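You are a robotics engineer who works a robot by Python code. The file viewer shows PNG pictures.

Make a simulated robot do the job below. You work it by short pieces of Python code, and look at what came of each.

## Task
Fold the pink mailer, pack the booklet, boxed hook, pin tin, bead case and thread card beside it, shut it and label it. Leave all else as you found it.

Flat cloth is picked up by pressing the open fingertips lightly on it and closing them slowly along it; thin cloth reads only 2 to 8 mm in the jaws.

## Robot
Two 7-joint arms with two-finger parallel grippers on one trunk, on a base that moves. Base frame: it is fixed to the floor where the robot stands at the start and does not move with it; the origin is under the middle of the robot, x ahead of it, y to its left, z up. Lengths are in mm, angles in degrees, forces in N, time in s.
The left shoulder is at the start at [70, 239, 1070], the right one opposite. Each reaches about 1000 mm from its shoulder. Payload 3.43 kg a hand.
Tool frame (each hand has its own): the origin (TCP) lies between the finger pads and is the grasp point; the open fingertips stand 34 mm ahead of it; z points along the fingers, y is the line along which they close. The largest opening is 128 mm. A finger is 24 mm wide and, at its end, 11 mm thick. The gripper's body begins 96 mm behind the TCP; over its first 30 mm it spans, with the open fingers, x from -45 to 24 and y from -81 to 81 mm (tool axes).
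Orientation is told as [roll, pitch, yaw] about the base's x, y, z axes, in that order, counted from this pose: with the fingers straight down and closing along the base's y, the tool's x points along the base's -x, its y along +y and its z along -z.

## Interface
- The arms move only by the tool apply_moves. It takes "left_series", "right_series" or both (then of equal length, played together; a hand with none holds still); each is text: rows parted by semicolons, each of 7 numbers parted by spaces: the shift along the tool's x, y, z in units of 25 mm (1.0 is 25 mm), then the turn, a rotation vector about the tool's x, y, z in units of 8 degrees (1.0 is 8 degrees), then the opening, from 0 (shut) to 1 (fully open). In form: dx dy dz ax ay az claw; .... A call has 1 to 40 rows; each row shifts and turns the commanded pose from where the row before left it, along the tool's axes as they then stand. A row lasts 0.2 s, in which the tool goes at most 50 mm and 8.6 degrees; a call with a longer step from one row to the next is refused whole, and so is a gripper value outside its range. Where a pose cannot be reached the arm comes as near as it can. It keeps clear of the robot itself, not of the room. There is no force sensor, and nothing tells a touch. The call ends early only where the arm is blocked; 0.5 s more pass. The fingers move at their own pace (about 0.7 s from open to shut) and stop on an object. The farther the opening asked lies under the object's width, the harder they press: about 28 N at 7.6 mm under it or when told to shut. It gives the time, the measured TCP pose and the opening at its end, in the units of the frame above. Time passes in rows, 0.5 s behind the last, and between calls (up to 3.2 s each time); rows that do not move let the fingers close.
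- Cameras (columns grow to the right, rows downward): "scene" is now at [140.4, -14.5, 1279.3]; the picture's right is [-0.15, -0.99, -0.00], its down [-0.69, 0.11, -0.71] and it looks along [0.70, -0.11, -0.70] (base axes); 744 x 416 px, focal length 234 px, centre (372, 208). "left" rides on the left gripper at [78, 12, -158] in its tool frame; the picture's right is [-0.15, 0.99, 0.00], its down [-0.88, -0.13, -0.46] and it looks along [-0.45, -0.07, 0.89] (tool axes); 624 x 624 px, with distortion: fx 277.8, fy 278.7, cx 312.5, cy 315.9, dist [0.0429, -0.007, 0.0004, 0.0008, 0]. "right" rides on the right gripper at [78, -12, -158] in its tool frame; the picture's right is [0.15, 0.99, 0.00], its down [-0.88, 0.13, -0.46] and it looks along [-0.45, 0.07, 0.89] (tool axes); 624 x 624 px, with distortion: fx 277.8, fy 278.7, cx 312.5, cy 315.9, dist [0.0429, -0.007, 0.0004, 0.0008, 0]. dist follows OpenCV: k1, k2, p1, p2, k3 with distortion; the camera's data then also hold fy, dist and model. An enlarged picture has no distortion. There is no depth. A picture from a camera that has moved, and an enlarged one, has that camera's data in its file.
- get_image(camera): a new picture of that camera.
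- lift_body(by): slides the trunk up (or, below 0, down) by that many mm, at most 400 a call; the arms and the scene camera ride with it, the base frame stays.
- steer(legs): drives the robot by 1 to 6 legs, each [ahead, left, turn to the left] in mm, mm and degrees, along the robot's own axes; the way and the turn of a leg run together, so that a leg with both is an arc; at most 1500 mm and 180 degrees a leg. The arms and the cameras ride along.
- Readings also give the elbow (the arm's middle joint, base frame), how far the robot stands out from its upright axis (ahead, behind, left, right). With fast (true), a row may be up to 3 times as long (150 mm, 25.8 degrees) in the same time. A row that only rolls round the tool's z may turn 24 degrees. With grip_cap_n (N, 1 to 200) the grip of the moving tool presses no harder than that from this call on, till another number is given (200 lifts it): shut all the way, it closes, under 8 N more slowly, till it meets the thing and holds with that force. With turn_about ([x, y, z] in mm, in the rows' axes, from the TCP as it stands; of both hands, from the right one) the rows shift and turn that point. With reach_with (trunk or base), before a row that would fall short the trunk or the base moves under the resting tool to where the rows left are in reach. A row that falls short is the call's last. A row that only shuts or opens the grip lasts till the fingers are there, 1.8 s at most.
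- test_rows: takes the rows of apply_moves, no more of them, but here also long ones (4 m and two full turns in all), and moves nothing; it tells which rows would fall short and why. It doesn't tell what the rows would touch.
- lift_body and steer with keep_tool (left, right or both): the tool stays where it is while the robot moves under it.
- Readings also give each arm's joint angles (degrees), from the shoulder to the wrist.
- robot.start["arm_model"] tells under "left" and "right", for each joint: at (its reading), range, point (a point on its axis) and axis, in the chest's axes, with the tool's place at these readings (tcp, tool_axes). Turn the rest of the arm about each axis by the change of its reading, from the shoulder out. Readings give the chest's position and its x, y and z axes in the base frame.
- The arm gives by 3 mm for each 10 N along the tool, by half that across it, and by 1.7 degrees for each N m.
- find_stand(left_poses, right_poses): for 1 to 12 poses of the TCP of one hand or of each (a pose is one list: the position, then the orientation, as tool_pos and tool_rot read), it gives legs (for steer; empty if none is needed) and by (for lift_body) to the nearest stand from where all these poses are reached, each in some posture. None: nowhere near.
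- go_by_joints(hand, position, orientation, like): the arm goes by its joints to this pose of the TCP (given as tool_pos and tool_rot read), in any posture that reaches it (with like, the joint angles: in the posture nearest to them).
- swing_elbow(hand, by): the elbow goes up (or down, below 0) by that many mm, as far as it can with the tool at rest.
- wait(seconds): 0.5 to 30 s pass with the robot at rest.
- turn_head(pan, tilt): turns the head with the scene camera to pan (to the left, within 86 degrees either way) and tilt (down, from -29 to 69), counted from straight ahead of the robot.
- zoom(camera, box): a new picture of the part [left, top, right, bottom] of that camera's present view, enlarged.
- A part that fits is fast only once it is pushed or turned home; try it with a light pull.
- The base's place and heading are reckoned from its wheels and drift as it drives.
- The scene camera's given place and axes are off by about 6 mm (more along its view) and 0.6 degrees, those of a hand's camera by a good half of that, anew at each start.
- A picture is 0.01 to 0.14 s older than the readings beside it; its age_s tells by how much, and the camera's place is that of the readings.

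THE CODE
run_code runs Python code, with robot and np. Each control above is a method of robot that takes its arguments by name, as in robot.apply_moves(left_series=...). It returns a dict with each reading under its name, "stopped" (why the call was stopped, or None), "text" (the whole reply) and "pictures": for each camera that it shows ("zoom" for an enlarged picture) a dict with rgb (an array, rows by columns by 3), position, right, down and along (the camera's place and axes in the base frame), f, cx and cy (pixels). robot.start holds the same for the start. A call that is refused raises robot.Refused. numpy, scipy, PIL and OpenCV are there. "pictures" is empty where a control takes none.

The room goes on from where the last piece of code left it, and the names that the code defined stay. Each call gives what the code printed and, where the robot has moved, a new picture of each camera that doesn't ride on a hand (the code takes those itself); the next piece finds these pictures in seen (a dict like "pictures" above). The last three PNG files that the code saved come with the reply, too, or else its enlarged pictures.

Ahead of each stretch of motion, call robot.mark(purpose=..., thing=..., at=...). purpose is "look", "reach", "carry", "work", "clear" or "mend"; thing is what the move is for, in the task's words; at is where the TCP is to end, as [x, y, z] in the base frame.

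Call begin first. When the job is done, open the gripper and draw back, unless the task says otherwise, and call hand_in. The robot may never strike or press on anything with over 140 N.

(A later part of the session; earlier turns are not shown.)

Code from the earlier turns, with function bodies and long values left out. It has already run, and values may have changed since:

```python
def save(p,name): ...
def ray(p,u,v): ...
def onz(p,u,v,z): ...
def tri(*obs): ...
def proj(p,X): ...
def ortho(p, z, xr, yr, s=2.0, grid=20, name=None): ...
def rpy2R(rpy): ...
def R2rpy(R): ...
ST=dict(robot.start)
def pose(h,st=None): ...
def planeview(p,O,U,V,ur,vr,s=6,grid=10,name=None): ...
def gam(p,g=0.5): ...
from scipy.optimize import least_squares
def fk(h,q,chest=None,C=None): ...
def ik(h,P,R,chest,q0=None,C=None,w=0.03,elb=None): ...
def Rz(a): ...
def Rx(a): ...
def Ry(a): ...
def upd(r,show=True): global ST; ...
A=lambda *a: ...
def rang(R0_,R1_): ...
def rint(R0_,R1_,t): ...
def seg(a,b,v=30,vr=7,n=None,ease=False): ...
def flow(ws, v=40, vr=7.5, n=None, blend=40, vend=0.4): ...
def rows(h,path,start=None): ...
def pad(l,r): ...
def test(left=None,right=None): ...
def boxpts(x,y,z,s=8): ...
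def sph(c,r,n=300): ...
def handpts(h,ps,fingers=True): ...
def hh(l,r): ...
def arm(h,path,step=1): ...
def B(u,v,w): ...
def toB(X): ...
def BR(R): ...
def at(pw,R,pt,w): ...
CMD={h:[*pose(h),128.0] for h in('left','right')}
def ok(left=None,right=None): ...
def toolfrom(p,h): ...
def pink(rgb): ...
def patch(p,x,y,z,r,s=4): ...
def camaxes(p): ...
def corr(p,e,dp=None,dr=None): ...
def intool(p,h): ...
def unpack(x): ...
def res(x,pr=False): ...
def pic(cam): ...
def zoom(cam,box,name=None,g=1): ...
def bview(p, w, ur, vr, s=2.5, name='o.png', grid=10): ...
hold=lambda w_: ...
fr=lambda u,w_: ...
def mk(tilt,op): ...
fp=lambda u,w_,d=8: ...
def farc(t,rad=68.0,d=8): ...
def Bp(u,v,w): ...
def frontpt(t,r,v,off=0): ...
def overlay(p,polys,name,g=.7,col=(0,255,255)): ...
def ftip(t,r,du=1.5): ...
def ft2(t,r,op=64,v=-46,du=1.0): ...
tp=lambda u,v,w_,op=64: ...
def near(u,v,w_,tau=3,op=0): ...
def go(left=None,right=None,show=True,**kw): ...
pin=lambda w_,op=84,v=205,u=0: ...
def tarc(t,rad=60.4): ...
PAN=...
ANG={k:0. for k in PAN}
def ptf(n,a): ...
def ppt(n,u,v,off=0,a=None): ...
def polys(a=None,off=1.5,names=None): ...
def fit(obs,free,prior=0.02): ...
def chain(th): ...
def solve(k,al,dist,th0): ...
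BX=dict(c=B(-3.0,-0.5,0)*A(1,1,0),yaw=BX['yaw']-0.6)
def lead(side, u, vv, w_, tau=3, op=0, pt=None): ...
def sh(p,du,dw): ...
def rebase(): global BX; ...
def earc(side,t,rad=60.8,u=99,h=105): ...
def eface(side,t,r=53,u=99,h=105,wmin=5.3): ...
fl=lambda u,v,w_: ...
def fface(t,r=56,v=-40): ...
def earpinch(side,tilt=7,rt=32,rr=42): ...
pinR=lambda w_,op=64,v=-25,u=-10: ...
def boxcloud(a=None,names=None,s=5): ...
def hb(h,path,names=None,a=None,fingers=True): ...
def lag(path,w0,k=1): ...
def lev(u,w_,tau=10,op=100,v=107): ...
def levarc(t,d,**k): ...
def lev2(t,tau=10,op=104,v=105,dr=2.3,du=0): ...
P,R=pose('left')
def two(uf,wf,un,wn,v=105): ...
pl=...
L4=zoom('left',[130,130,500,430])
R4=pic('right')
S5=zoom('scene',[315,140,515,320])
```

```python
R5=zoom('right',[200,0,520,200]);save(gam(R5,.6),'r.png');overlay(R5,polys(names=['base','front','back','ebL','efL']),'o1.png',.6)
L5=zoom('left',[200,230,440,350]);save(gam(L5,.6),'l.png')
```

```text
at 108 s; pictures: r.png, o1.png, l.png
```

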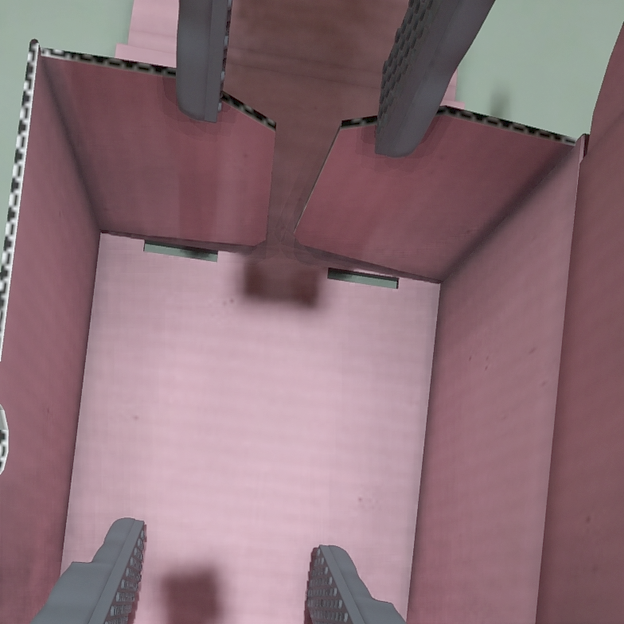

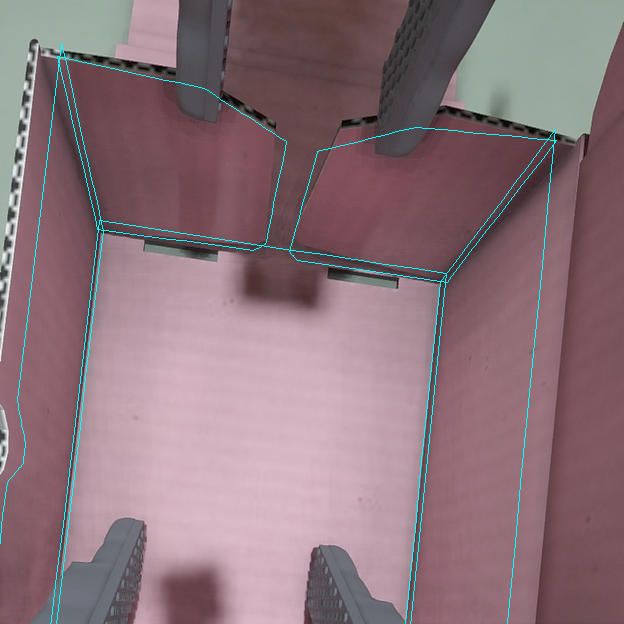

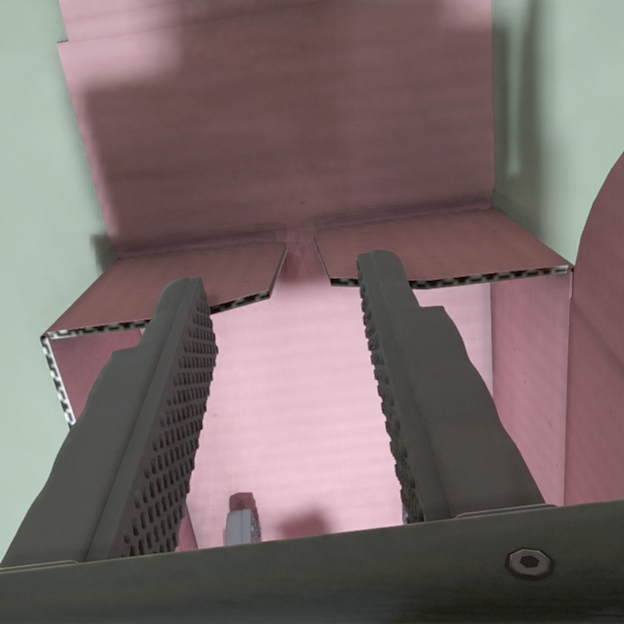

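```python
fit([(R5,'efL',-121.5,169,1.5,(275,129)),(R5,'ebL',121.5,169,1.5,(342,128)),(R5,'front',-139.3,105,0,(35,43)),(R5,'back',138.5,105,1.5,(581,138)),(R5,'base',-50.3,99,1.5,(143,252)),(R5,'base',50.3,99,1.5,(398,289)),(R5,'base',-22,99,1.5,(217,261)),(R5,'base',22,99,1.5,(328,278)),
 (L5,'efL',-121.5,169,-1.5,(269,291)),(L5,'ebL',121.5,169,-1.5,(331,279)),(L5,'front',-139.3,105,0,(44,335)),(L5,'back',138.5,105,1.5,(571,266))],['du','dv','dyaw','front','back','efL','ebL'])
overlay(R5,polys(names=['base','front','back','ebL','efL']),'o1.png',.6)
P,R=pose('left');o=ST['left_gripper_width']/2
for n_,y in(('ebL',o),('ebL',o+11),('efL',-o),('efL',-o-11)):
    X=toB(P+R@A(0,y,34));R_,t_=ptf(n_,ANG);print(n_,X,R_.T@(X-t_))
print(toB(ppt('ebL',134.3,144)),toB(ppt('efL',-134.3,144)))
```

```text
{'du': np.float64(-0.3), 'dv': np.float64(-0.3), 'dyaw': np.float64(0.1), 'front': np.float64(85.9), 'back': np.float64(83.6), 'efL': np.float64(90.0), 'ebL': np.float64(88.6)} res [0.9 0.7 0.8 1.2 0.4 0.1 0.7 0.4 1.2 1.3 0.6 0.7]
ebL [ 18.4 106.1  68.1] [129.4 161.9   0. ]
ebL [ 29.4 106.2  67.8] [130.2 151.   -0.3]
efL [-24.2 106.   69.3] [-133.2  154.7   -1.3]
efL [-35.2 106.   69.7] [-134.3  143.8   -1.3]
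[ 36.7 105.7  71. ] [-35.  104.7  69.7]
at 108 s; pictures: o1.png
```

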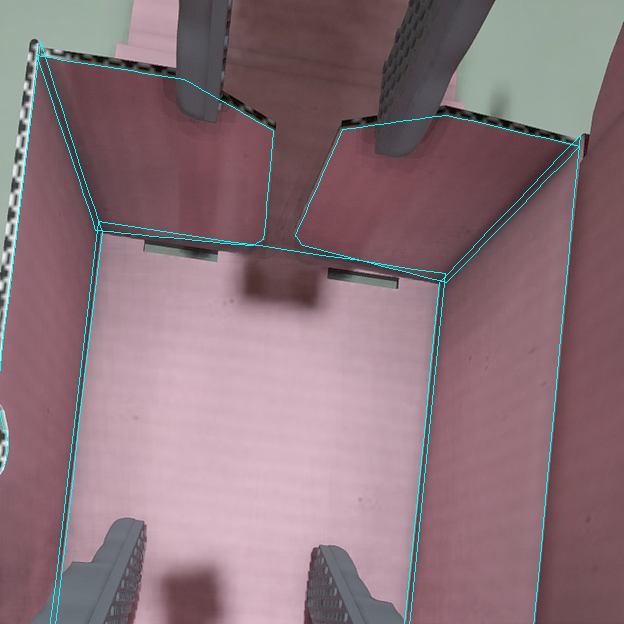

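```python
rebase()
pl=lag([two(28.5,61.5,-29,63.5,105.5),two(26.5,59.8,-28,62.4,105.5),two(24.5,58.6,-27,61.8,105.5),two(24.5,58.6,-27,61.8,105.5)],42.5)
ops=[42.5,42.5,38.8,35.1];pl=[[p[0],p[1],o] for p,o in zip(pl,ops)]
r=go(pl,None)
R5=zoom('right',[200,0,520,200]);L5=zoom('left',[200,230,440,350]);ANG.update(back=87,front=88)
overlay(R5,polys(names=['base','front','back','ebL','efL']),'r.png',.6);overlay(L5,polys(names=['base','front','back','ebL','efL']),'l.png',.6)
```

```text
{'c': array([ 642.8, -138.6,    0. ]), 'yaw': np.float64(8.66582895815103)}
t 108.9 stopped None
  left [624.7, -34.0, 901.0] [-3.2, 0.1, -81.2] w 34.6 elb [586.1, 304.2, 1144.4] q [73, 4, -89, 91, 76, -90, 6]
  right [642.7, -172.1, 837.8] [0.0, 28.4, -82.2] w 63.2 elb [397.0, -495.1, 1089.3] q [49, 52, -66, 101, -91, 69, -59]
  chest [106.7, 64.0, 1267.7] out [617.0, 299.0, 311.0, 644.0] base [106.3, 65.2, -0.4]
   left meas-cmd [-0.3  0.6  6.7] [ 0.2 -0.3  0.1]
   right meas-cmd [-0.1 -2.   4.6] [0.4 0.1 0. ]
at 109 s; pictures: scene, r.png, l.png
```

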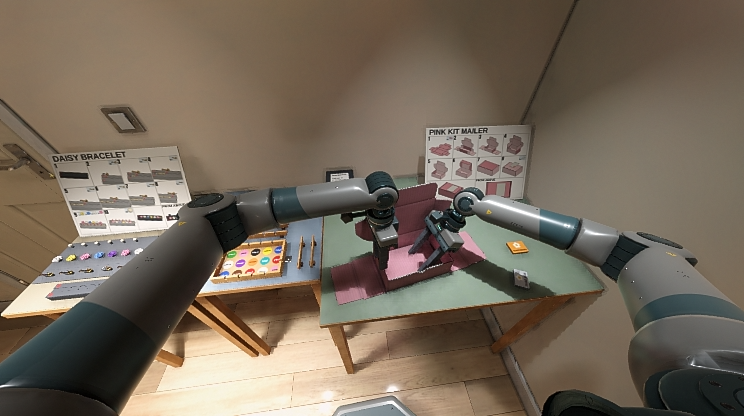

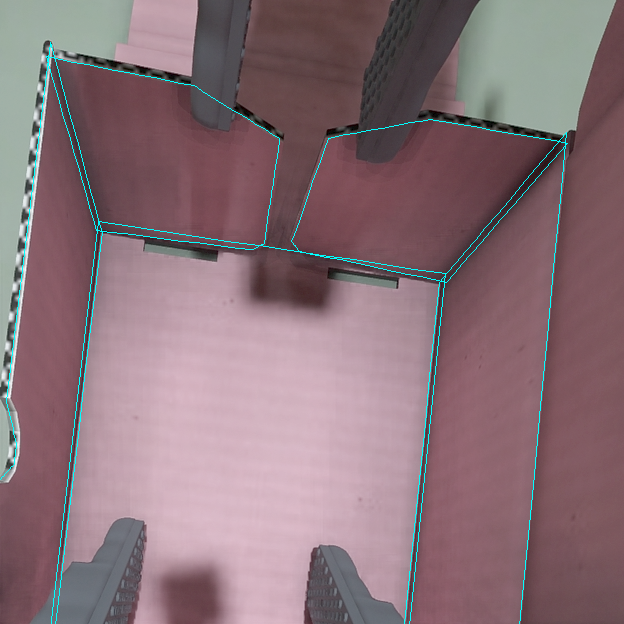

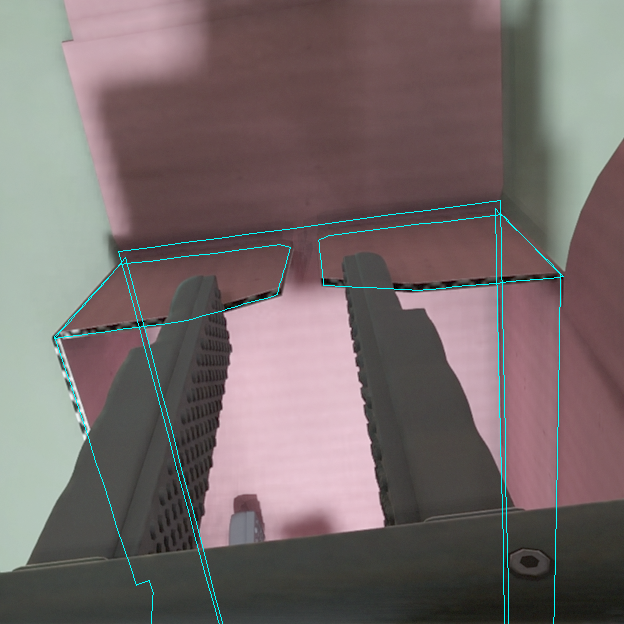

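```python
ANG.update(back=87,front=89,lid=-1,tuck=5,efR=89,ebR=88.5)
def sw(side,vv,w_,tilt=-2,op=70,pt='back',u=-4):
    # tilt>0: tips point inward; pt: which corner of the inner finger is placed ('back' or 'pad'), or the outer pad ('out')
    R=BR(Rx(-side*tilt));y={'back':-side*(op/2+11),'pad':-side*op/2,'out':side*op/2}[pt]
    return at(B(u,side*vv,w_),R,(0,y,34),op)
r0=CMD['right']
w1=[r0[0]+Rz(BX['yaw'])@A(-5,-22,95),r0[1],64.]
w2=at(B(-28,-150,100),BR(Rx(20)@Rz(-82)),(0,0,34),66)
pr=flow([r0,w1,w2,sw(-1,261,42),sw(-1,261,9)],blend=22)
print(len(pr),hh(None,pr));print(hb('right',pr,['lid','dR','tuck','back']));print(hb('right',pr,['front','efR','ebR']))
arm('right',pr,4);ok(None,pr)
Sg=zoom('scene',[470,195,560,300],'o1.png')
ortho(Sg,812,(480,900),(-720,-380),2.5,20,'o2.png')
print(pr[-1][0]+pr[-1][1]@A(0,-46,34))
```

```text
19 [ 68.  74.  69.  91. 122. 151. 165. 178. 192. 208. 225. 228. 234. 241. 251. 263. 270. 273. 275.]
[ 2.  5. 10. 18. 44. 53. 54. 54. 55. 54. 53. 54. 55. 57. 60. 64. 71. 73. 73.]
[ 15.  17.  20.  24.  27.  46.  52.  55.  61.  68.  76.  86.  96. 108. 121. 134. 145. 143. 134.]
   0 [ 643. -174.  849.] [50, 52, -66, 101, -91, 70, -59] 0.0 [ 397. -496. 1095.]
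   4 [ 640. -262.  931.] [56, 61, -63, 104, -86, 80, -67] 0.0 [ 371. -537. 1152.]
   8 [ 651. -339.  918.] [58, 63, -65, 97, -90, 86, -98] 0.0 [ 368. -542. 1163.]
   12 [ 667. -388.  899.] [60, 62, -68, 92, -97, 87, -130] 0.0 [ 376. -538. 1165.]
   16 [ 683. -437.  879.] [61, 63, -71, 89, -104, 83, -161] 0.0 [ 370. -542. 1168.]
   18 [ 685. -441.  845.] [58, 62, -73, 87, -106, 79, -164] 0.0 [ 371. -538. 1156.]
test: every row is in reach
[ 692.  -488.1  812.2]
at 109 s; pictures: scene, o1.png, o2.png
```

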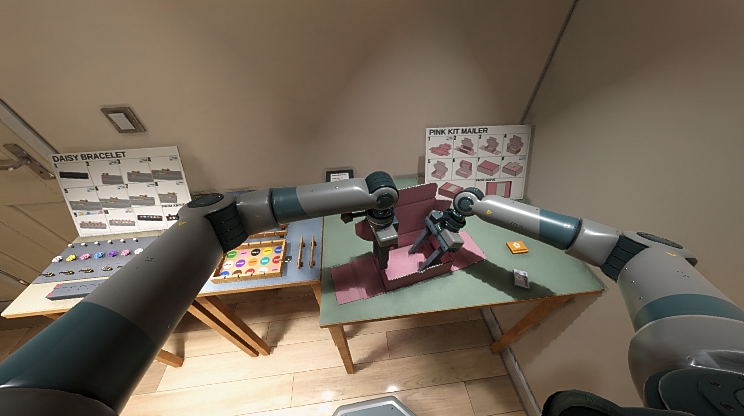

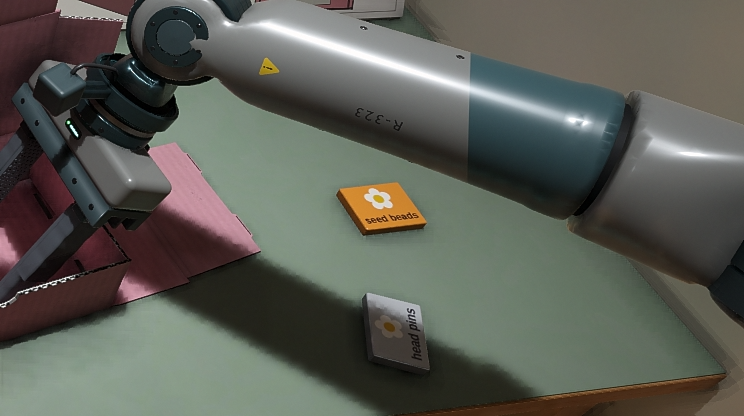

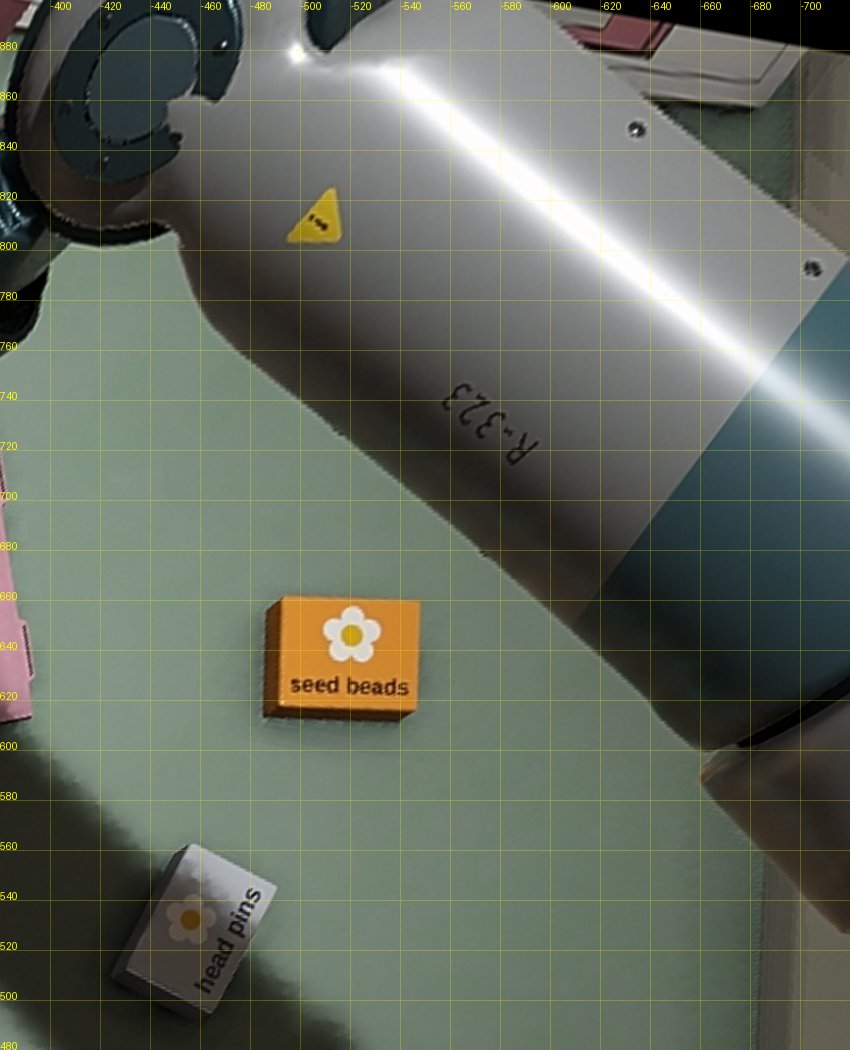

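```python
robot.mark(purpose='reach',thing='pink mailer right side wall',at=pr[-1][0].tolist())
r=go(None,pr,grip_cap_n=200)
R4=zoom('right',[224,60,624,460]);S5=zoom('scene',[330,170,530,320]);L4=zoom('left',[130,130,500,430])
overlay(R4,polys(),'r.png');overlay(S5,polys(),'o1.png');overlay(L4,polys(),'l.png')
P,R=pose('right');print(toB(P+R@A(0,46,34)))
```

```text
t 113.2 stopped None
  left [624.6, -34.2, 900.9] [-3.2, 0.2, -81.2] w 34.3 elb [585.7, 302.0, 1147.9] q [73, 4, -89, 91, 76, -90, 6]
  right [683.3, -440.4, 843.2] [-1.8, -0.1, 8.5] w 69.9 elb [366.5, -535.2, 1153.2] q [56, 62, -70, 88, -107, 79, -164]
  chest [108.4, 61.2, 1271.3] out [632.0, 299.0, 310.0, 682.0] base [106.3, 65.2, -0.4]
   left meas-cmd [-0.4  0.4  6.6] [ 0.3 -0.3  0.1]
   right meas-cmd [-1.6  1.1 -1.4] [ 0.2 -0.1 -0.2]
[  -5.2 -259.6    7.8]
at 113 s; pictures: scene, r.png, o1.png, l.png
```

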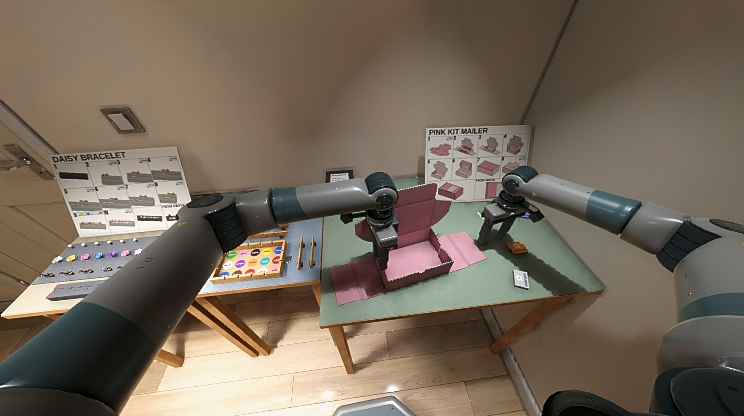

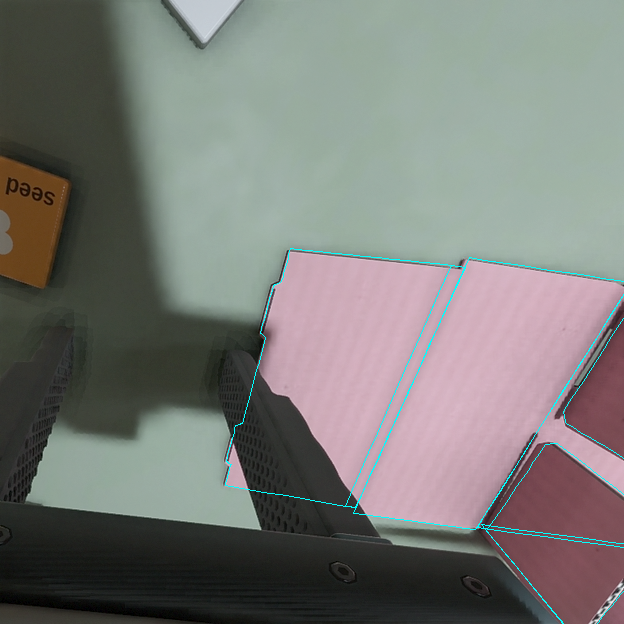

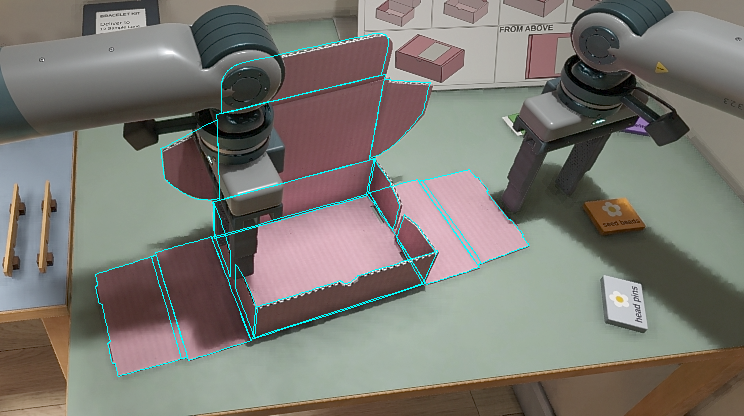

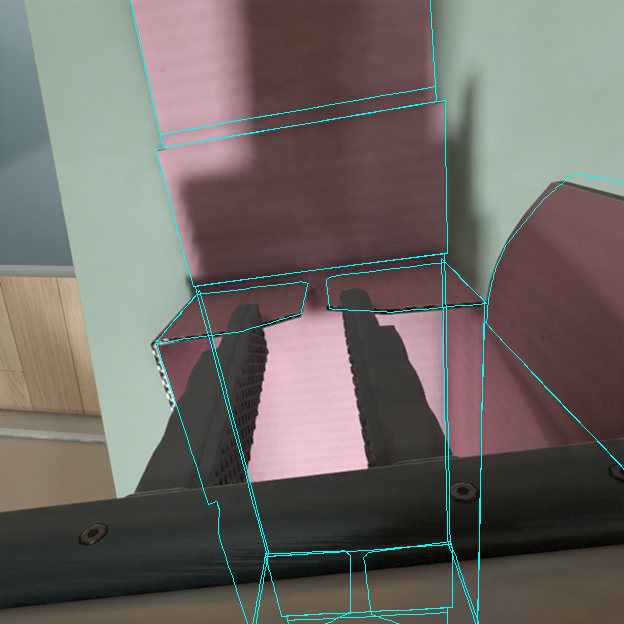

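```python
CMD['right'][0]=CMD['right'][0]+A(-0.8,0.6,-0.7)
def iarc(side,t,rad=64.2):
    a=np.radians(t);return sw(side,179+6*np.cos(a/2)+rad*np.cos(a),1.5+6*np.sin(a/2)+rad*np.sin(a))
pr=flow([CMD['right'],sw(-1,257.5,4),sw(-1,257,-0.8)],n=3,blend=3)+seg(sw(-1,257,-0.8),sw(-1,249.2,-0.8),n=3)+[sw(-1,249.2,-0.8)]+[iarc(-1,t) for t in(0,4,10,18,28,39,50,60,68)]
robot.mark(purpose='work',thing='pink mailer right side wall',at=pr[-1][0].tolist())
if ok(None,pr):
    r=go(None,pr)
    R4=zoom('right',[224,60,624,460],'r.png',.6);S5=zoom('scene',[410,200,520,290],'o1.png',.7)
    P,R=pose('right');print(toB(P+R@A(0,46,34)))
```

```text
test: every row is in reach
t 116.9 stopped None
  left [624.6, -34.3, 900.8] [-3.2, 0.2, -81.2] w 34.3 elb [586.4, 302.1, 1147.3] q [73, 4, -89, 91, 76, -90, 6]
  right [676.3, -390.5, 901.7] [-2.1, -0.2, 8.6] w 69.2 elb [375.2, -541.4, 1167.0] q [60, 62, -69, 98, -106, 87, -155]
  chest [108.2, 61.2, 1271.3] out [626.0, 299.0, 310.0, 687.0] base [106.3, 65.2, -0.4]
   left meas-cmd [-0.4  0.3  6.5] [ 0.3 -0.3  0.1]
   right meas-cmd [-0.6 -1.4  1.7] [-0.1 -0.2 -0.1]
[  -4.6 -209.4   66. ]
at 117 s; pictures: scene, r.png, o1.png
```

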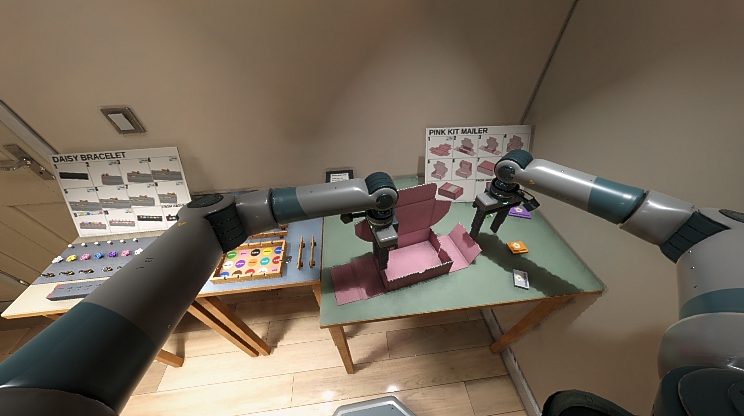

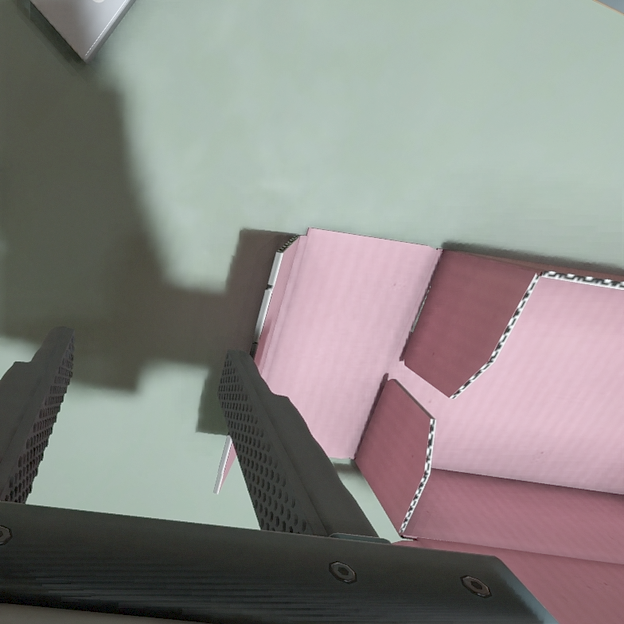

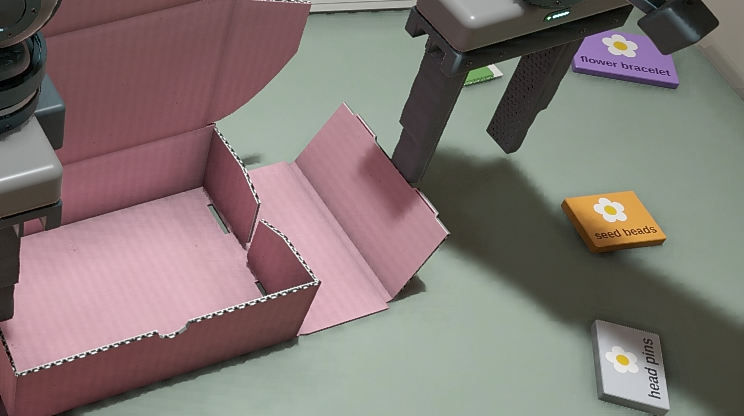

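```python
def fit2(obs,free,tie=None,prior=0.02):
    x0=A([ANG[k] for k in free])
    def mk_(x):
        a=dict(ANG);a.update(zip(free,x))
        for k,k2 in(tie or {}).items(): a[k]=a[k2]
        return a
    def f_(x):
        a=mk_(x)
        return np.concatenate([(proj(p,X:=ppt(n,u,v,off,a))[0]-A(uv))*np.linalg.norm(X-p['position'])/p['f'] for p,n,u,v,off,uv in obs]+[prior*(x-x0)])
    s=least_squares(f_,x0,loss='soft_l1',f_scale=1.5);ANG.update(mk_(s.x))
    print({k:round(float(ANG[k]),1) for k in free},'res',np.linalg.norm(s.fun[:-len(free)].reshape(-1,2),axis=1))
ANG.update(sR=32,iR=32)
fit2([(R4,'iR',-63,-253.5,0,(279,252)),(R4,'iR',63,-253.5,0,(216,492)),(R4,'oR',-70,-179,1.5,(308,229)),(S5,'iR',63,-253.5,0,(345,103)),(S5,'iR',-63,-253.5,0,(449,234)),(S5,'oR',-70,-179,1.5,(387,309)),(S5,'front',-139.3,-105,0,(319,283))],['du','dv','oR','iR'],{'sR':'iR'})
print(toB(ppt('iR',0,-253.5,-1.5)),toB(ppt('iR',0,-253.5,1.5)))
Rz5=zoom('right',[350,255,420,325],'r.png',.6);Sz=zoom('scene',[455,220,490,250],'o1.png',.6)
```

```text
{'du': 0.2, 'dv': 0.9, 'oR': -0.8, 'iR': 34.3} res [0.3 0.6 1.7 0.9 0.8 1.2 1.2]
[   0.2 -210.4   66.7] [   0.2 -207.6   67.8]
at 117 s; pictures: r.png, o1.png
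```

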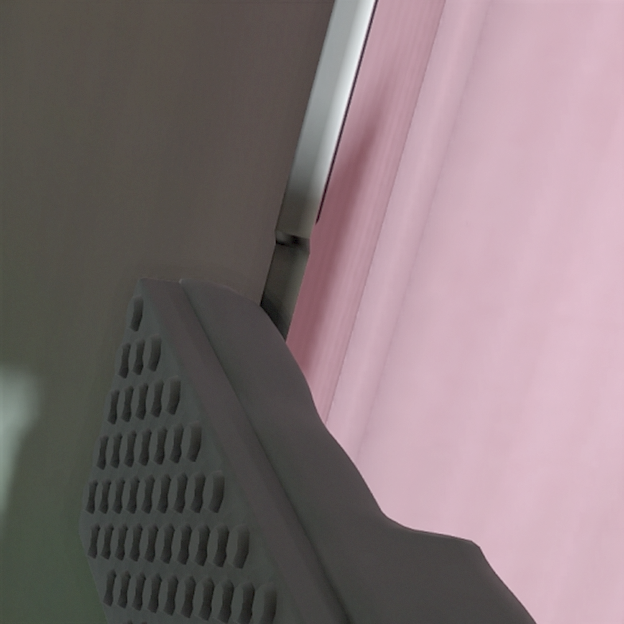

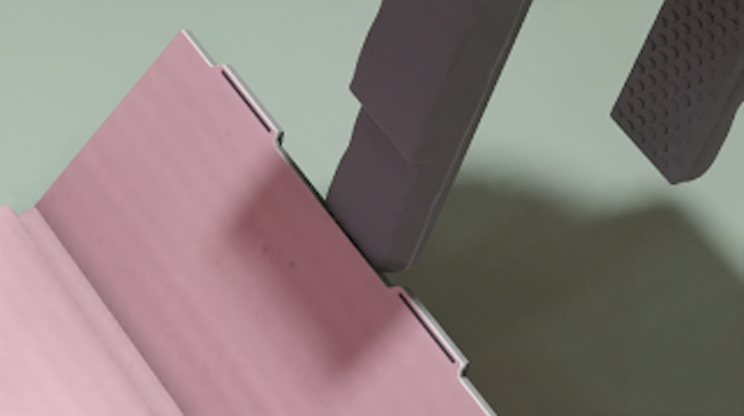

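```python
rebase();ANG['oR']=0
pr=[iarc(-1,t,rad) for t,rad in((74,63.5),(81,62.5),(87,61.5),(91,61))]
robot.mark(purpose='work',thing='pink mailer right side wall',at=pr[-1][0].tolist())
r=go(None,pr)
R4=zoom('right',[224,60,624,460],'r.png',.6);S5=zoom('scene',[410,200,520,290],'o1.png',.7);Sz=zoom('scene',[445,215,485,250],'o2.png',.6)
P,R=pose('right');print(toB(P+R@A(0,46,34)))
```

```text
{'c': array([ 642.8, -137.7,    0. ]), 'yaw': np.float64(8.66582895815103)}
t 118.3 stopped None
  left [624.6, -34.3, 900.8] [-3.2, 0.2, -81.2] w 34.3 elb [584.5, 303.1, 1146.4] q [73, 4, -89, 91, 76, -90, 6]
  right [671.8, -364.8, 902.8] [-2.0, -0.1, 8.5] w 69.4 elb [383.8, -537.6, 1169.1] q [62, 61, -71, 101, -106, 87, -150]
  chest [107.1, 61.9, 1267.8] out [623.0, 299.0, 310.0, 682.0] base [106.3, 65.2, -0.4]
   left meas-cmd [-0.4  0.3  6.5] [ 0.3 -0.3  0.1]
   right meas-cmd [-1.2 -2.2  0.4] [ 0.  -0.1 -0.2]
[  -5.4 -184.1   67.2]
at 118 s; pictures: scene, r.png, o1.png, o2.png
```

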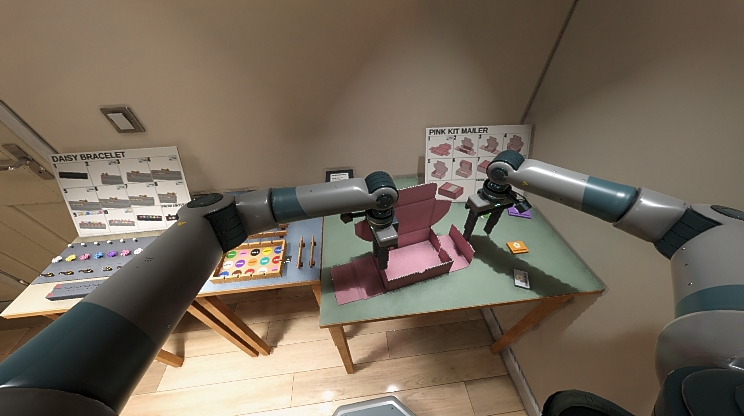

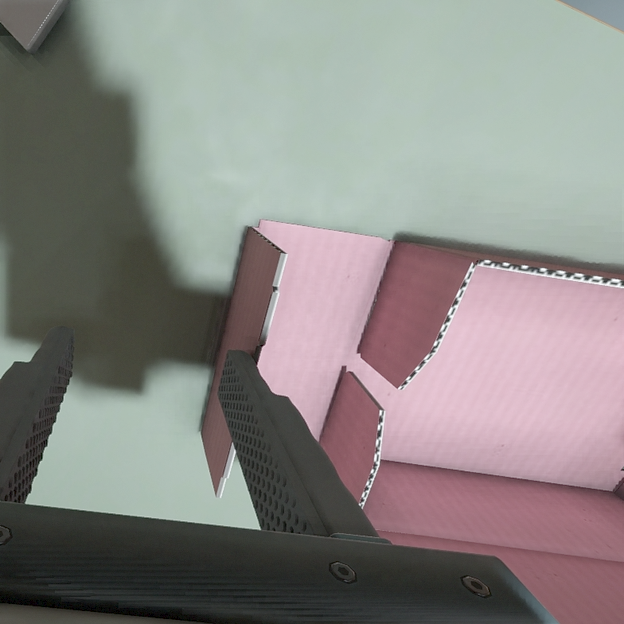

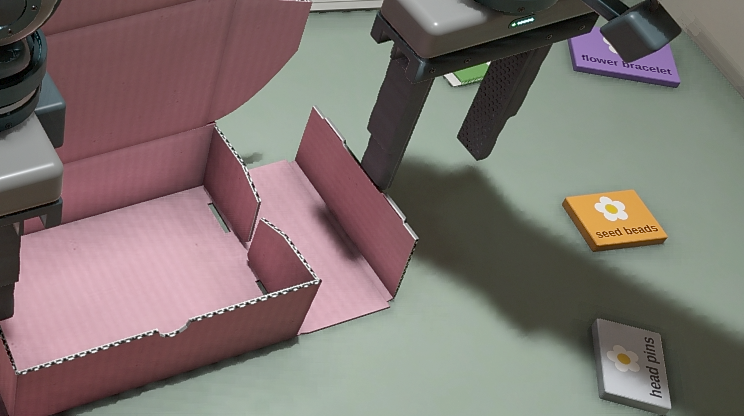

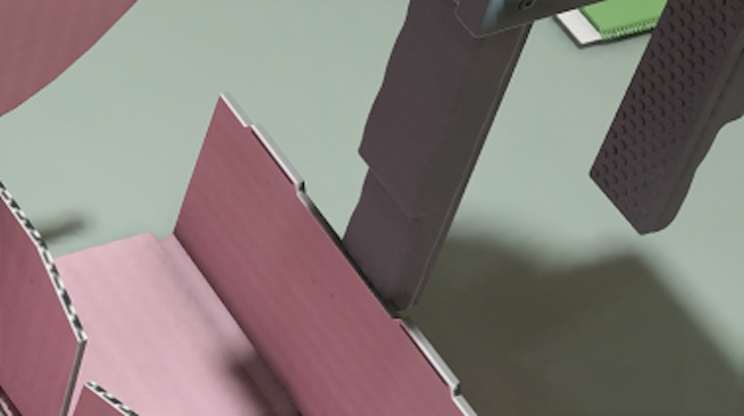

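```python
import inspect
print(ANG)
print(CMD)
pz=zoom('scene',[410,200,520,290],'a.png')
pr=zoom('right',[224,60,624,460],'b.png')
pl=pic('left'); save(pl,'c.png') if False else None
```

```text
{'base': 0.0, 'front': 89, 'back': 87, 'lid': -1, 'tuck': 5, 'efL': np.float64(89.95714374108509), 'ebL': np.float64(88.57401363838697), 'dL': 0.0, 'oL': 0.0, 'sL': 0.0, 'iL': 0.0, 'efR': 89, 'ebR': 88.5, 'dR': 0.0, 'oR': 0, 'sR': np.float64(34.253333138713714), 'iR': np.float64(34.253333138713714), 'du': 0, 'dv': 0, 'dyaw': 0}
{'left': [array([625. , -34.6, 894.3]), array([[-0.2,  1. , -0.1],
       [ 1. ,  0.2, -0. ],
       [ 0. , -0.1, -1. ]]), 35.1], 'right': [array([ 673. , -362.6,  902.4]), array([[-1. , -0.2,  0. ],
       [-0.2,  1. , -0. ],
       [ 0. , -0. , -1. ]]), 70.0]}
at 118 s; pictures: a.png, b.png
```

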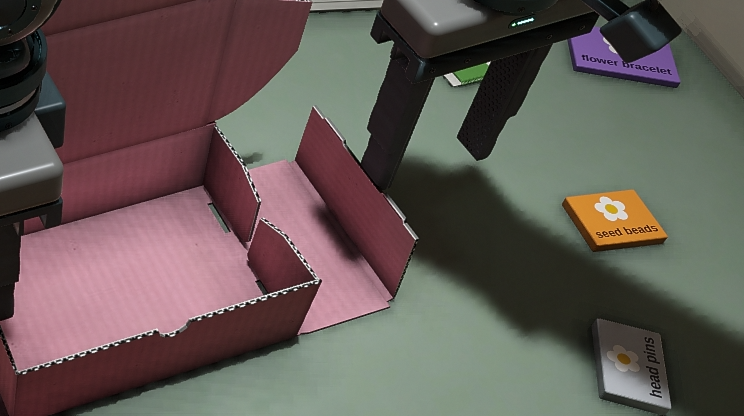

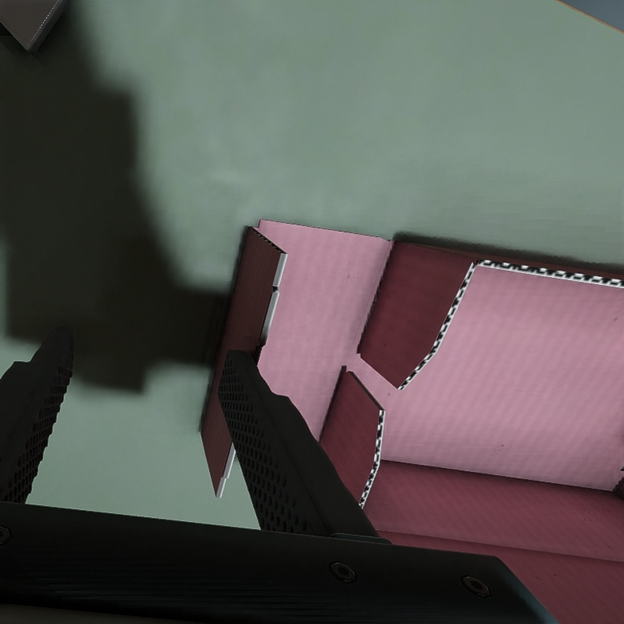

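```python
for k,v in PAN.items(): print(k,v)
z1=zoom('scene',[445,215,485,270],'a.png')
z2=zoom('right',[340,180,480,400],'b.png',g=0.7)
```

```text
base (None, None, [(-68.7, -108), (-68.7, 108), (68.7, 108), (68.7, -108)])
front ('base', ('u', -68.7, 1), [(-68.7, -105), (-139.3, -105), (-139.3, -10.5), (-129, -3), (-129, 3), (-139.3, 10.5), (-139.3, 105), (-68.7, 105)])
back ('base', ('u', 68.7, -1), [(68.7, -105), (138.5, -105), (138.5, 105), (68.7, 105)])
lid ('back', ('u', 138.5, -1), [(138.5, -96.5), (272, -96.5), (272, 96.5), (138.5, 96.5)])
tuck ('lid', ('u', 271.5, -1), [(271.5, -92), (314, -92), (323, -90), (330, -85.5), (334.5, -78), (336, -70), (336, 70), (334.5, 78), (330, 85.5), (323, 90), (314, 92), (271.5, 92)])
efL ('front', ('v', 105, 1), [(-71.7, 105), (-71.7, 165), (-76, 169), (-121.5, 169), (-134.3, 144), (-137, 105)])
ebL ('back', ('v', 105, 1), [(71.7, 105), (71.7, 165), (76, 169), (121.5, 169), (134.3, 144), (137, 105)])
dL ('lid', ('v', 96.5, 1), [(141.5, 96.5), (143, 108), (149, 121), (158, 132), (170, 141), (184, 151), (198, 158.5), (243, 158.5), (264.5, 96.5)])
oL ('base', ('v', 108, 1), [(-70, 108), (-70, 179), (70, 179), (70, 108)])
sL ('oL', ('v', 179, 1), [(-66, 179), (-66, 185), (66, 185), (66, 179)])
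iL ('sL', ('v', 185, 1), [(-66, 185), (-63, 253.5), (-49, 253.5), (-47, 256.5), (-25, 256.5), (-23, 253.5), (23, 253.5), (25, 256.5), (47, 256.5), (49, 253.5), (63, 253.5), (66, 185)])
efR ('front', ('v', -105, -1), [(-71.7, -105), (-71.7, -165), (-76, -169), (-121.5, -169), (-134.3, -144), (-137, -105)])
ebR ('back', ('v', -105, -1), [(71.7, -105), (71.7, -165), (76, -169), (121.5, -169), (134.3, -144), (137, -105)])
dR ('lid', ('v', -96.5, -1), [(141.5, -96.5), (143, -108), (149, -121), (158, -132), (170, -141), (184, -151), (198, -158.5), (243, -158.5), (264.5, -96.5)])
oR ('base', ('v', -108, -1), [(-70, -108), (-70, -179), (70, -179), (70, -108)])
sR ('oR', ('v', -179, -1), [(-66, -179), (-66, -185), (66, -185), (66, -179)])
iR ('sR', ('v', -185, -1), [(-66, -185), (-63, -253.5), (-49, -253.5), (-47, -256.5), (-25, -256.5), (-23, -253.5), (23, -253.5), (25, -256.5), (47, -256.5), (49, -253.5), (63, -253.5), (66, -185)])
at 118 s; pictures: a.png, b.png
```

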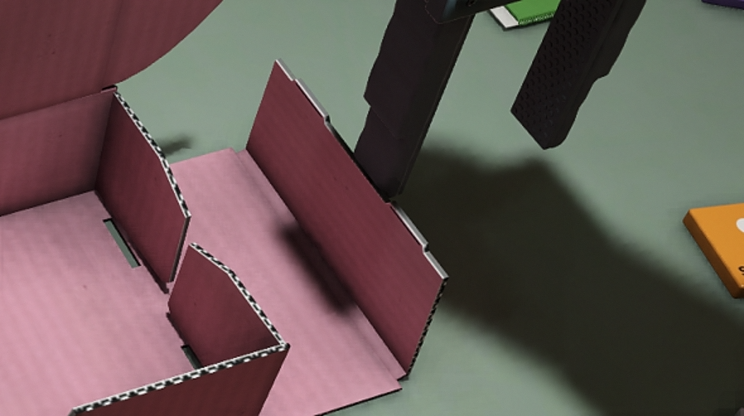

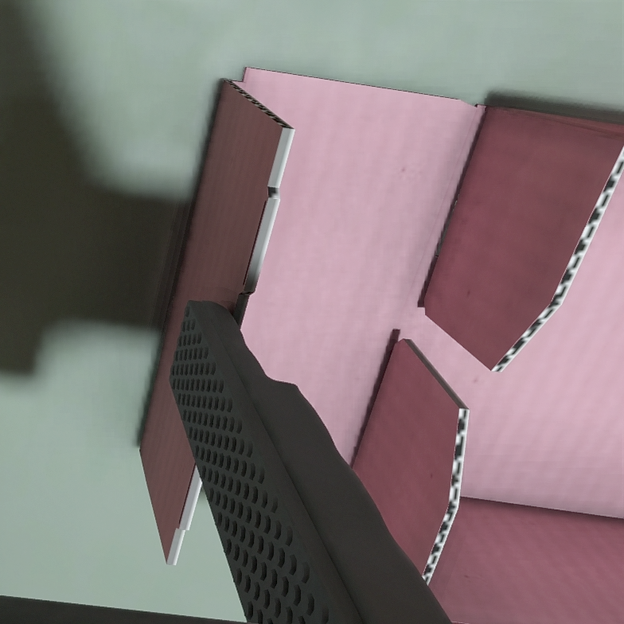

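```python
obs=[(z1,'iR',63,-253.5,1.5,(276,60)),(z1,'iR',-63,-253.5,1.5,(444,278)),(z1,'oR',-70,-179,1.5,(401,389)),(z1,'oR',70,-179,1.5,(230,149)),(z1,'iR',-66,-185,1.5,(403,374)),
(z2,'iR',-63,-253.5,-1.5,(282,127)),(z2,'iR',63,-253.5,-1.5,(167,563)),(z2,'oR',-70,-179,1.5,(247,68)),(z2,'iR',-66,-185,-1.5,(222,79)),(z2,'iR',66,-185,-1.5,(140,447)),
(z1,'efR',-137,-105,0,(287,346)),(z1,'ebR',137,-105,0,(114,90))]
fit(obs,['oR','sR','iR','du','dv','dyaw'])
print(toB(ppt('iR',0,-253.5,-1.5)),toB(ppt('iR',0,-253.5,1.5)),toB(ppt('oR',0,-179,0)))
P,R=pose('right');print(toB(P+R@A(0,46,34)),toB(P+R@A(0,35,34)))
```

```text
{'oR': np.float64(-1.0), 'sR': np.float64(40.8), 'iR': np.float64(51.4), 'du': np.float64(-0.0), 'dv': np.float64(-0.7), 'dyaw': np.float64(0.3)} res [1.3 0.8 1.3 1.4 0.2 1.3 1.3 1.5 1.3 0.4 0.3 0.7]
[   0.8 -184.3   72.7] [   0.8 -181.3   72.6] [   0.8 -179.7    0.3]
[  -5.4 -184.1   67.2] [  -5.4 -195.1   67.6]
at 118 s; pictures: none, as the robot has not moved
```

```python
ANG.update(oR=0,du=0,dv=-0.5,dyaw=0.2)
W=[CMD['right'],sw(-1,186,52,tilt=7),sw(-1,186,37,tilt=14)]
p1=flow(W,v=14,vr=5,blend=6)
W2=[W[-1],sw(-1,182,58,tilt=15),sw(-1,166,74,tilt=16),sw(-1,148,85,tilt=17),sw(-1,126,91,tilt=18)]
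p2=flow(W2,v=15,vr=5,blend=8)
W3=[W2[-1],sw(-1,106,91,tilt=18),sw(-1,75,84,tilt=18)]
p3=flow(W3,v=15,vr=5,blend=8)
print(len(p1),len(p2),len(p3))
ok(None,p1+p2+p3)
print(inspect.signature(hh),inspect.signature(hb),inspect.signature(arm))
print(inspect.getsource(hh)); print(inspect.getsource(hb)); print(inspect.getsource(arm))
```

```text
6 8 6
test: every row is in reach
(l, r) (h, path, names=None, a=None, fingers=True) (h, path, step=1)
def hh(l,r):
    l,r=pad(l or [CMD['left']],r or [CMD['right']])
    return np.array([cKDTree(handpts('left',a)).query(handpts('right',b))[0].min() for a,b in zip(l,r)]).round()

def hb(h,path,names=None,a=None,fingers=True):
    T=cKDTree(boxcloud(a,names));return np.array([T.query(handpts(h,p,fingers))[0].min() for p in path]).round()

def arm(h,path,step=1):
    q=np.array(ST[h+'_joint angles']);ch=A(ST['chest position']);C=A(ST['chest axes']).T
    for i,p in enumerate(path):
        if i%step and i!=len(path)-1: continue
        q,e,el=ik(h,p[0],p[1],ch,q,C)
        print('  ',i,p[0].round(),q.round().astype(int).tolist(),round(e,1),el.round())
at 118 s; pictures: scene
```

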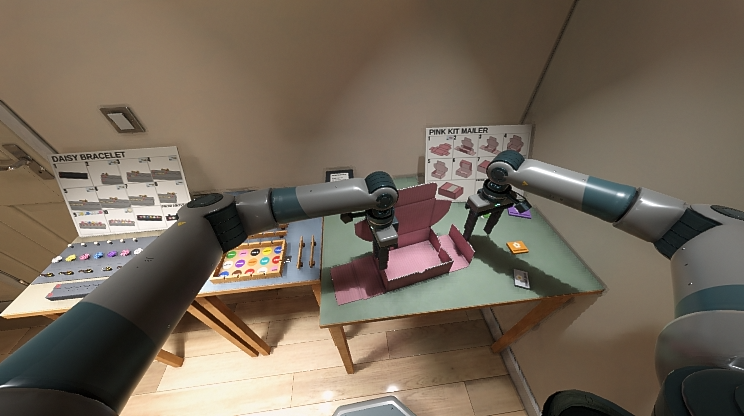

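```python
pp=p1+p2+p3+[sw(-1,57,78,tilt=18,pt='pad'),sw(-1,80,25,tilt=8,op=40,pt='pad'),sw(-1,100.5,22,tilt=0,op=9,pt='pad')]
print(hh(None,pp)); print(hb('right',pp,['lid','dR','tuck','back']))
arm('right',pp,3)
```

```text
[200. 213. 225. 233. 240. 244. 243. 242. 236. 227. 217. 206. 197. 192. 188. 178. 167. 155. 146. 141. 113. 100.  82.]
[42. 41. 41. 42. 45. 46. 46. 47. 49. 52. 55. 56. 56. 56. 54. 48. 43. 41. 40. 40. 40. 37. 26.]
   0 [ 673. -364.  899.] [62, 61, -71, 99, -105, 86, -152] 0.0 [ 384. -536. 1165.]
   3 [ 675. -373.  871.] [57, 62, -69, 92, -96, 80, -162] 0.0 [ 371. -540. 1154.]
   6 [ 675. -373.  864.] [56, 62, -67, 88, -91, 78, -167] 0.0 [ 368. -540. 1150.]
   9 [ 672. -355.  894.] [58, 62, -66, 92, -89, 80, -164] 0.0 [ 369. -542. 1158.]
   12 [ 667. -322.  908.] [58, 62, -66, 96, -88, 81, -159] 0.0 [ 374. -539. 1158.]
   15 [ 664. -303.  909.] [58, 61, -66, 98, -89, 80, -156] 0.0 [ 379. -536. 1155.]
   18 [ 659. -271.  903.] [58, 59, -67, 101, -91, 79, -152] 0.0 [ 388. -528. 1147.]
   21 [ 655. -242.  856.] [57, 53, -72, 104, -104, 81, -141] 0.0 [ 412. -502. 1124.]
   22 [ 655. -242.  856.] [59, 51, -74, 106, -111, 87, -136] 0.0 [ 427. -490. 1124.]
at 118 s; pictures: none, as the robot has not moved
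```

```python
robot.mark(purpose='work',thing='right side wall of the pink mailer',at=[float(x) for x in p3[-1][0]])
r=go(None,p1+p2)
z1=zoom('scene',[420,205,500,275],'a.png')
z2=zoom('right',[224,120,564,460],'b.png',g=0.7)
```

```text
t 121.7 stopped None
  left [624.5, -34.5, 900.8] [-3.2, 0.2, -81.2] w 34.2 elb [584.5, 303.1, 1146.4] q [73, 4, -89, 91, 76, -90, 6]
  right [666.5, -317.8, 910.9] [17.9, 0.0, 8.7] w 69.4 elb [373.6, -539.0, 1160.2] q [58, 62, -66, 97, -88, 81, -158]
  chest [107.2, 61.7, 1267.8] out [630.0, 299.0, 310.0, 686.0] base [106.3, 65.2, -0.4]
   left meas-cmd [-0.5  0.1  6.5] [ 0.3 -0.3  0.1]
   right meas-cmd [ 0.5 -1.3  1.8] [-0.1 -0.   0. ]
at 122 s; pictures: scene, a.png, b.png
```

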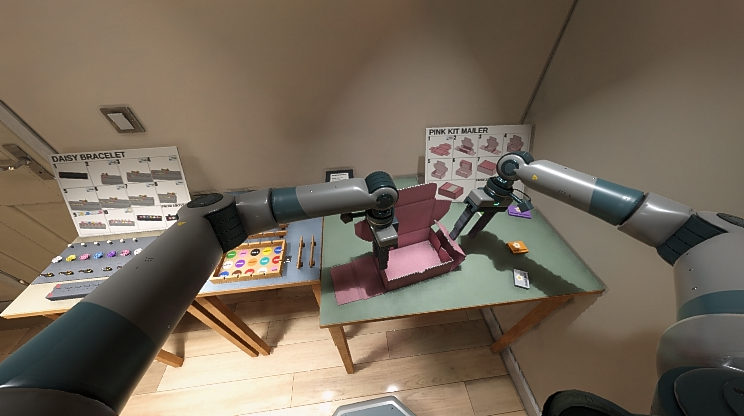

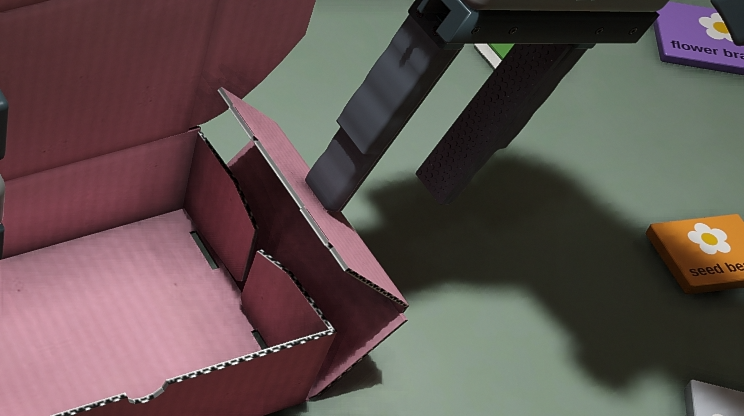

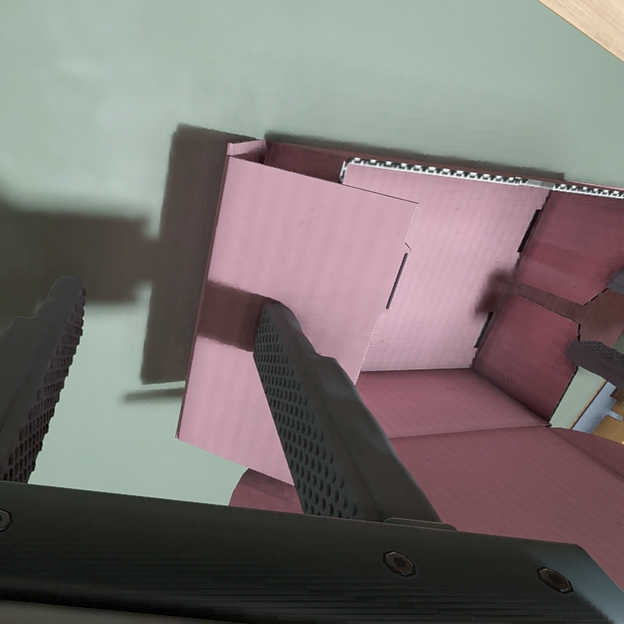

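```python
ANG.update(oR=55,sR=40,iR=40)
obs=[(z1,'iR',63,-253.5,0,(220,89)),(z1,'iR',-63,-253.5,0,(345,269)),(z1,'oR',-70,-179,0,(406,319)),(z1,'iR',-66,-185,0,(408,307)),(z1,'oR',-70,-108,0,(310,399)),
(z2,'iR',-63,-253.5,-1.5,(418,203)),(z2,'iR',-66,-185,-1.5,(230,156)),(z2,'iR',66,-185,-1.5,(179,437)),(z2,'oR',-70,-179,-1.5,(228,143)),
(z1,'efR',-137,-105,0,(332,331)),(z1,'ebR',137,-105,0,(199,128))]
fit2(obs,['oR','sR','du','dv','dyaw'],{'iR':'sR'})
print(toB(ppt('iR',0,-253.5,0)),toB(ppt('iR',0,-185,0)),toB(ppt('oR',0,-179,0)))
P,R=pose('right');print(toB(P+R@A(0,46,34)),toB(P+R@A(0,35,34)))
overlay(z1,polys(),'c.png')
```

```text
{'oR': 52.6, 'sR': 40.2, 'du': 1.0, 'dv': -0.6, 'dyaw': -0.1} res [0.7 0.6 0.7 1.8 0.8 0.3 0.5 1.6 1.7 0.9 0.2]
[   0.8 -104.7  114. ] [   0.7 -151.4   63.9] [   0.7 -151.7   57.9]
[  -3.7 -127.4   92.7] [  -3.7 -137.9   89.3]
at 122 s; pictures: c.png
```

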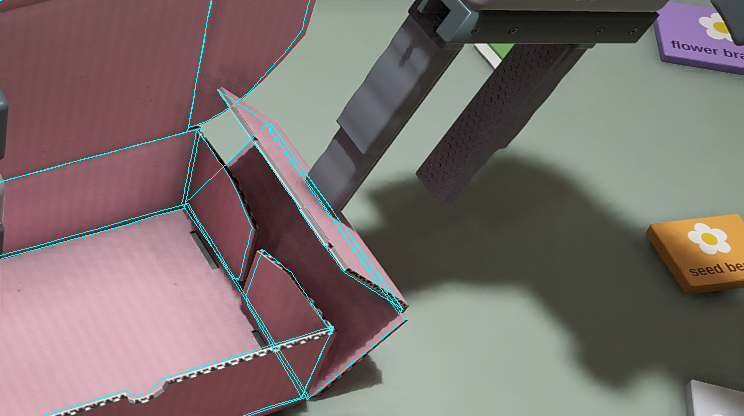

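```python
def inarc(side,psi,rho=48,vo=111.0,tilt=None,u=-4):
    s=np.radians(135+psi/2);p=np.radians(psi)
    hv,hw=108+6*np.cos(s),72.5+6*np.sin(s)
    vv=hv-rho*np.cos(p)-1.5*np.sin(p);w_=hw-rho*np.sin(p)+1.5*np.cos(p)
    if tilt is None: tilt=np.interp(psi,[0,20,80,90],[18,18,2,0])
    op=(vo-vv)/np.cos(np.radians(tilt))
    return sw(side,vv,w_,tilt=tilt,op=op,pt='pad',u=u)
def fixop(path,w0):
    # no opening changes under 3 mm
    out=[];cur=w0
    for p in path:
        if abs(p[2]-cur)>=3.2: cur=p[2]
        out.append([p[0],p[1],cur])
    return out
q1=flow([CMD['right'],sw(-1,97,90,tilt=18),sw(-1,80,86,tilt=18),sw(-1,66,79,tilt=18,pt='pad',op=66),inarc(-1,5,46,112)],v=15,vr=5,blend=8,vend=0.6)
q2=[inarc(-1,t,47,111.5) for t in(15,24,32)]
q=fixop(lag(q1+q2,70),70)
for p in q: print(toB(p[0]+p[1]@A(0,p[2]/2,34)).round(1),toB(p[0]+p[1]@A(0,-p[2]/2,34)).round(1),round(p[2],1))
ok(None,q)
```

```text
[  -4.  -129.3   87.4] [  -4.  -195.9   65.7] 70
[  -4.  -117.3   86.9] [  -4.  -183.9   65.3] 70
[  -4.  -105.5   85.9] [  -4.  -172.    64.3] 70
[ -4.  -93.8  83.5] [  -4.  -160.4   61.8] 70
[ -4.  -82.   81.6] [  -4.  -148.6   60. ] 70
[ -4.  -70.1  80.3] [  -4.  -136.7   58.7] 70
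[ -4.  -58.4  78. ] [  -4.  -125.    56.4] 70
[ -4.  -55.3  74.8] [  -4.  -114.3   55.6] 62.0
[ -4.  -57.3  65.5] [  -4.  -111.7   47.8] 57.2
[ -4.  -58.1  58.4] [  -4.  -112.8   41.8] 57.2
[ -4.  -62.1  51.8] [  -4.  -111.5   38.7] 51.1
test: every row is in reach
at 122 s; pictures: scene
```

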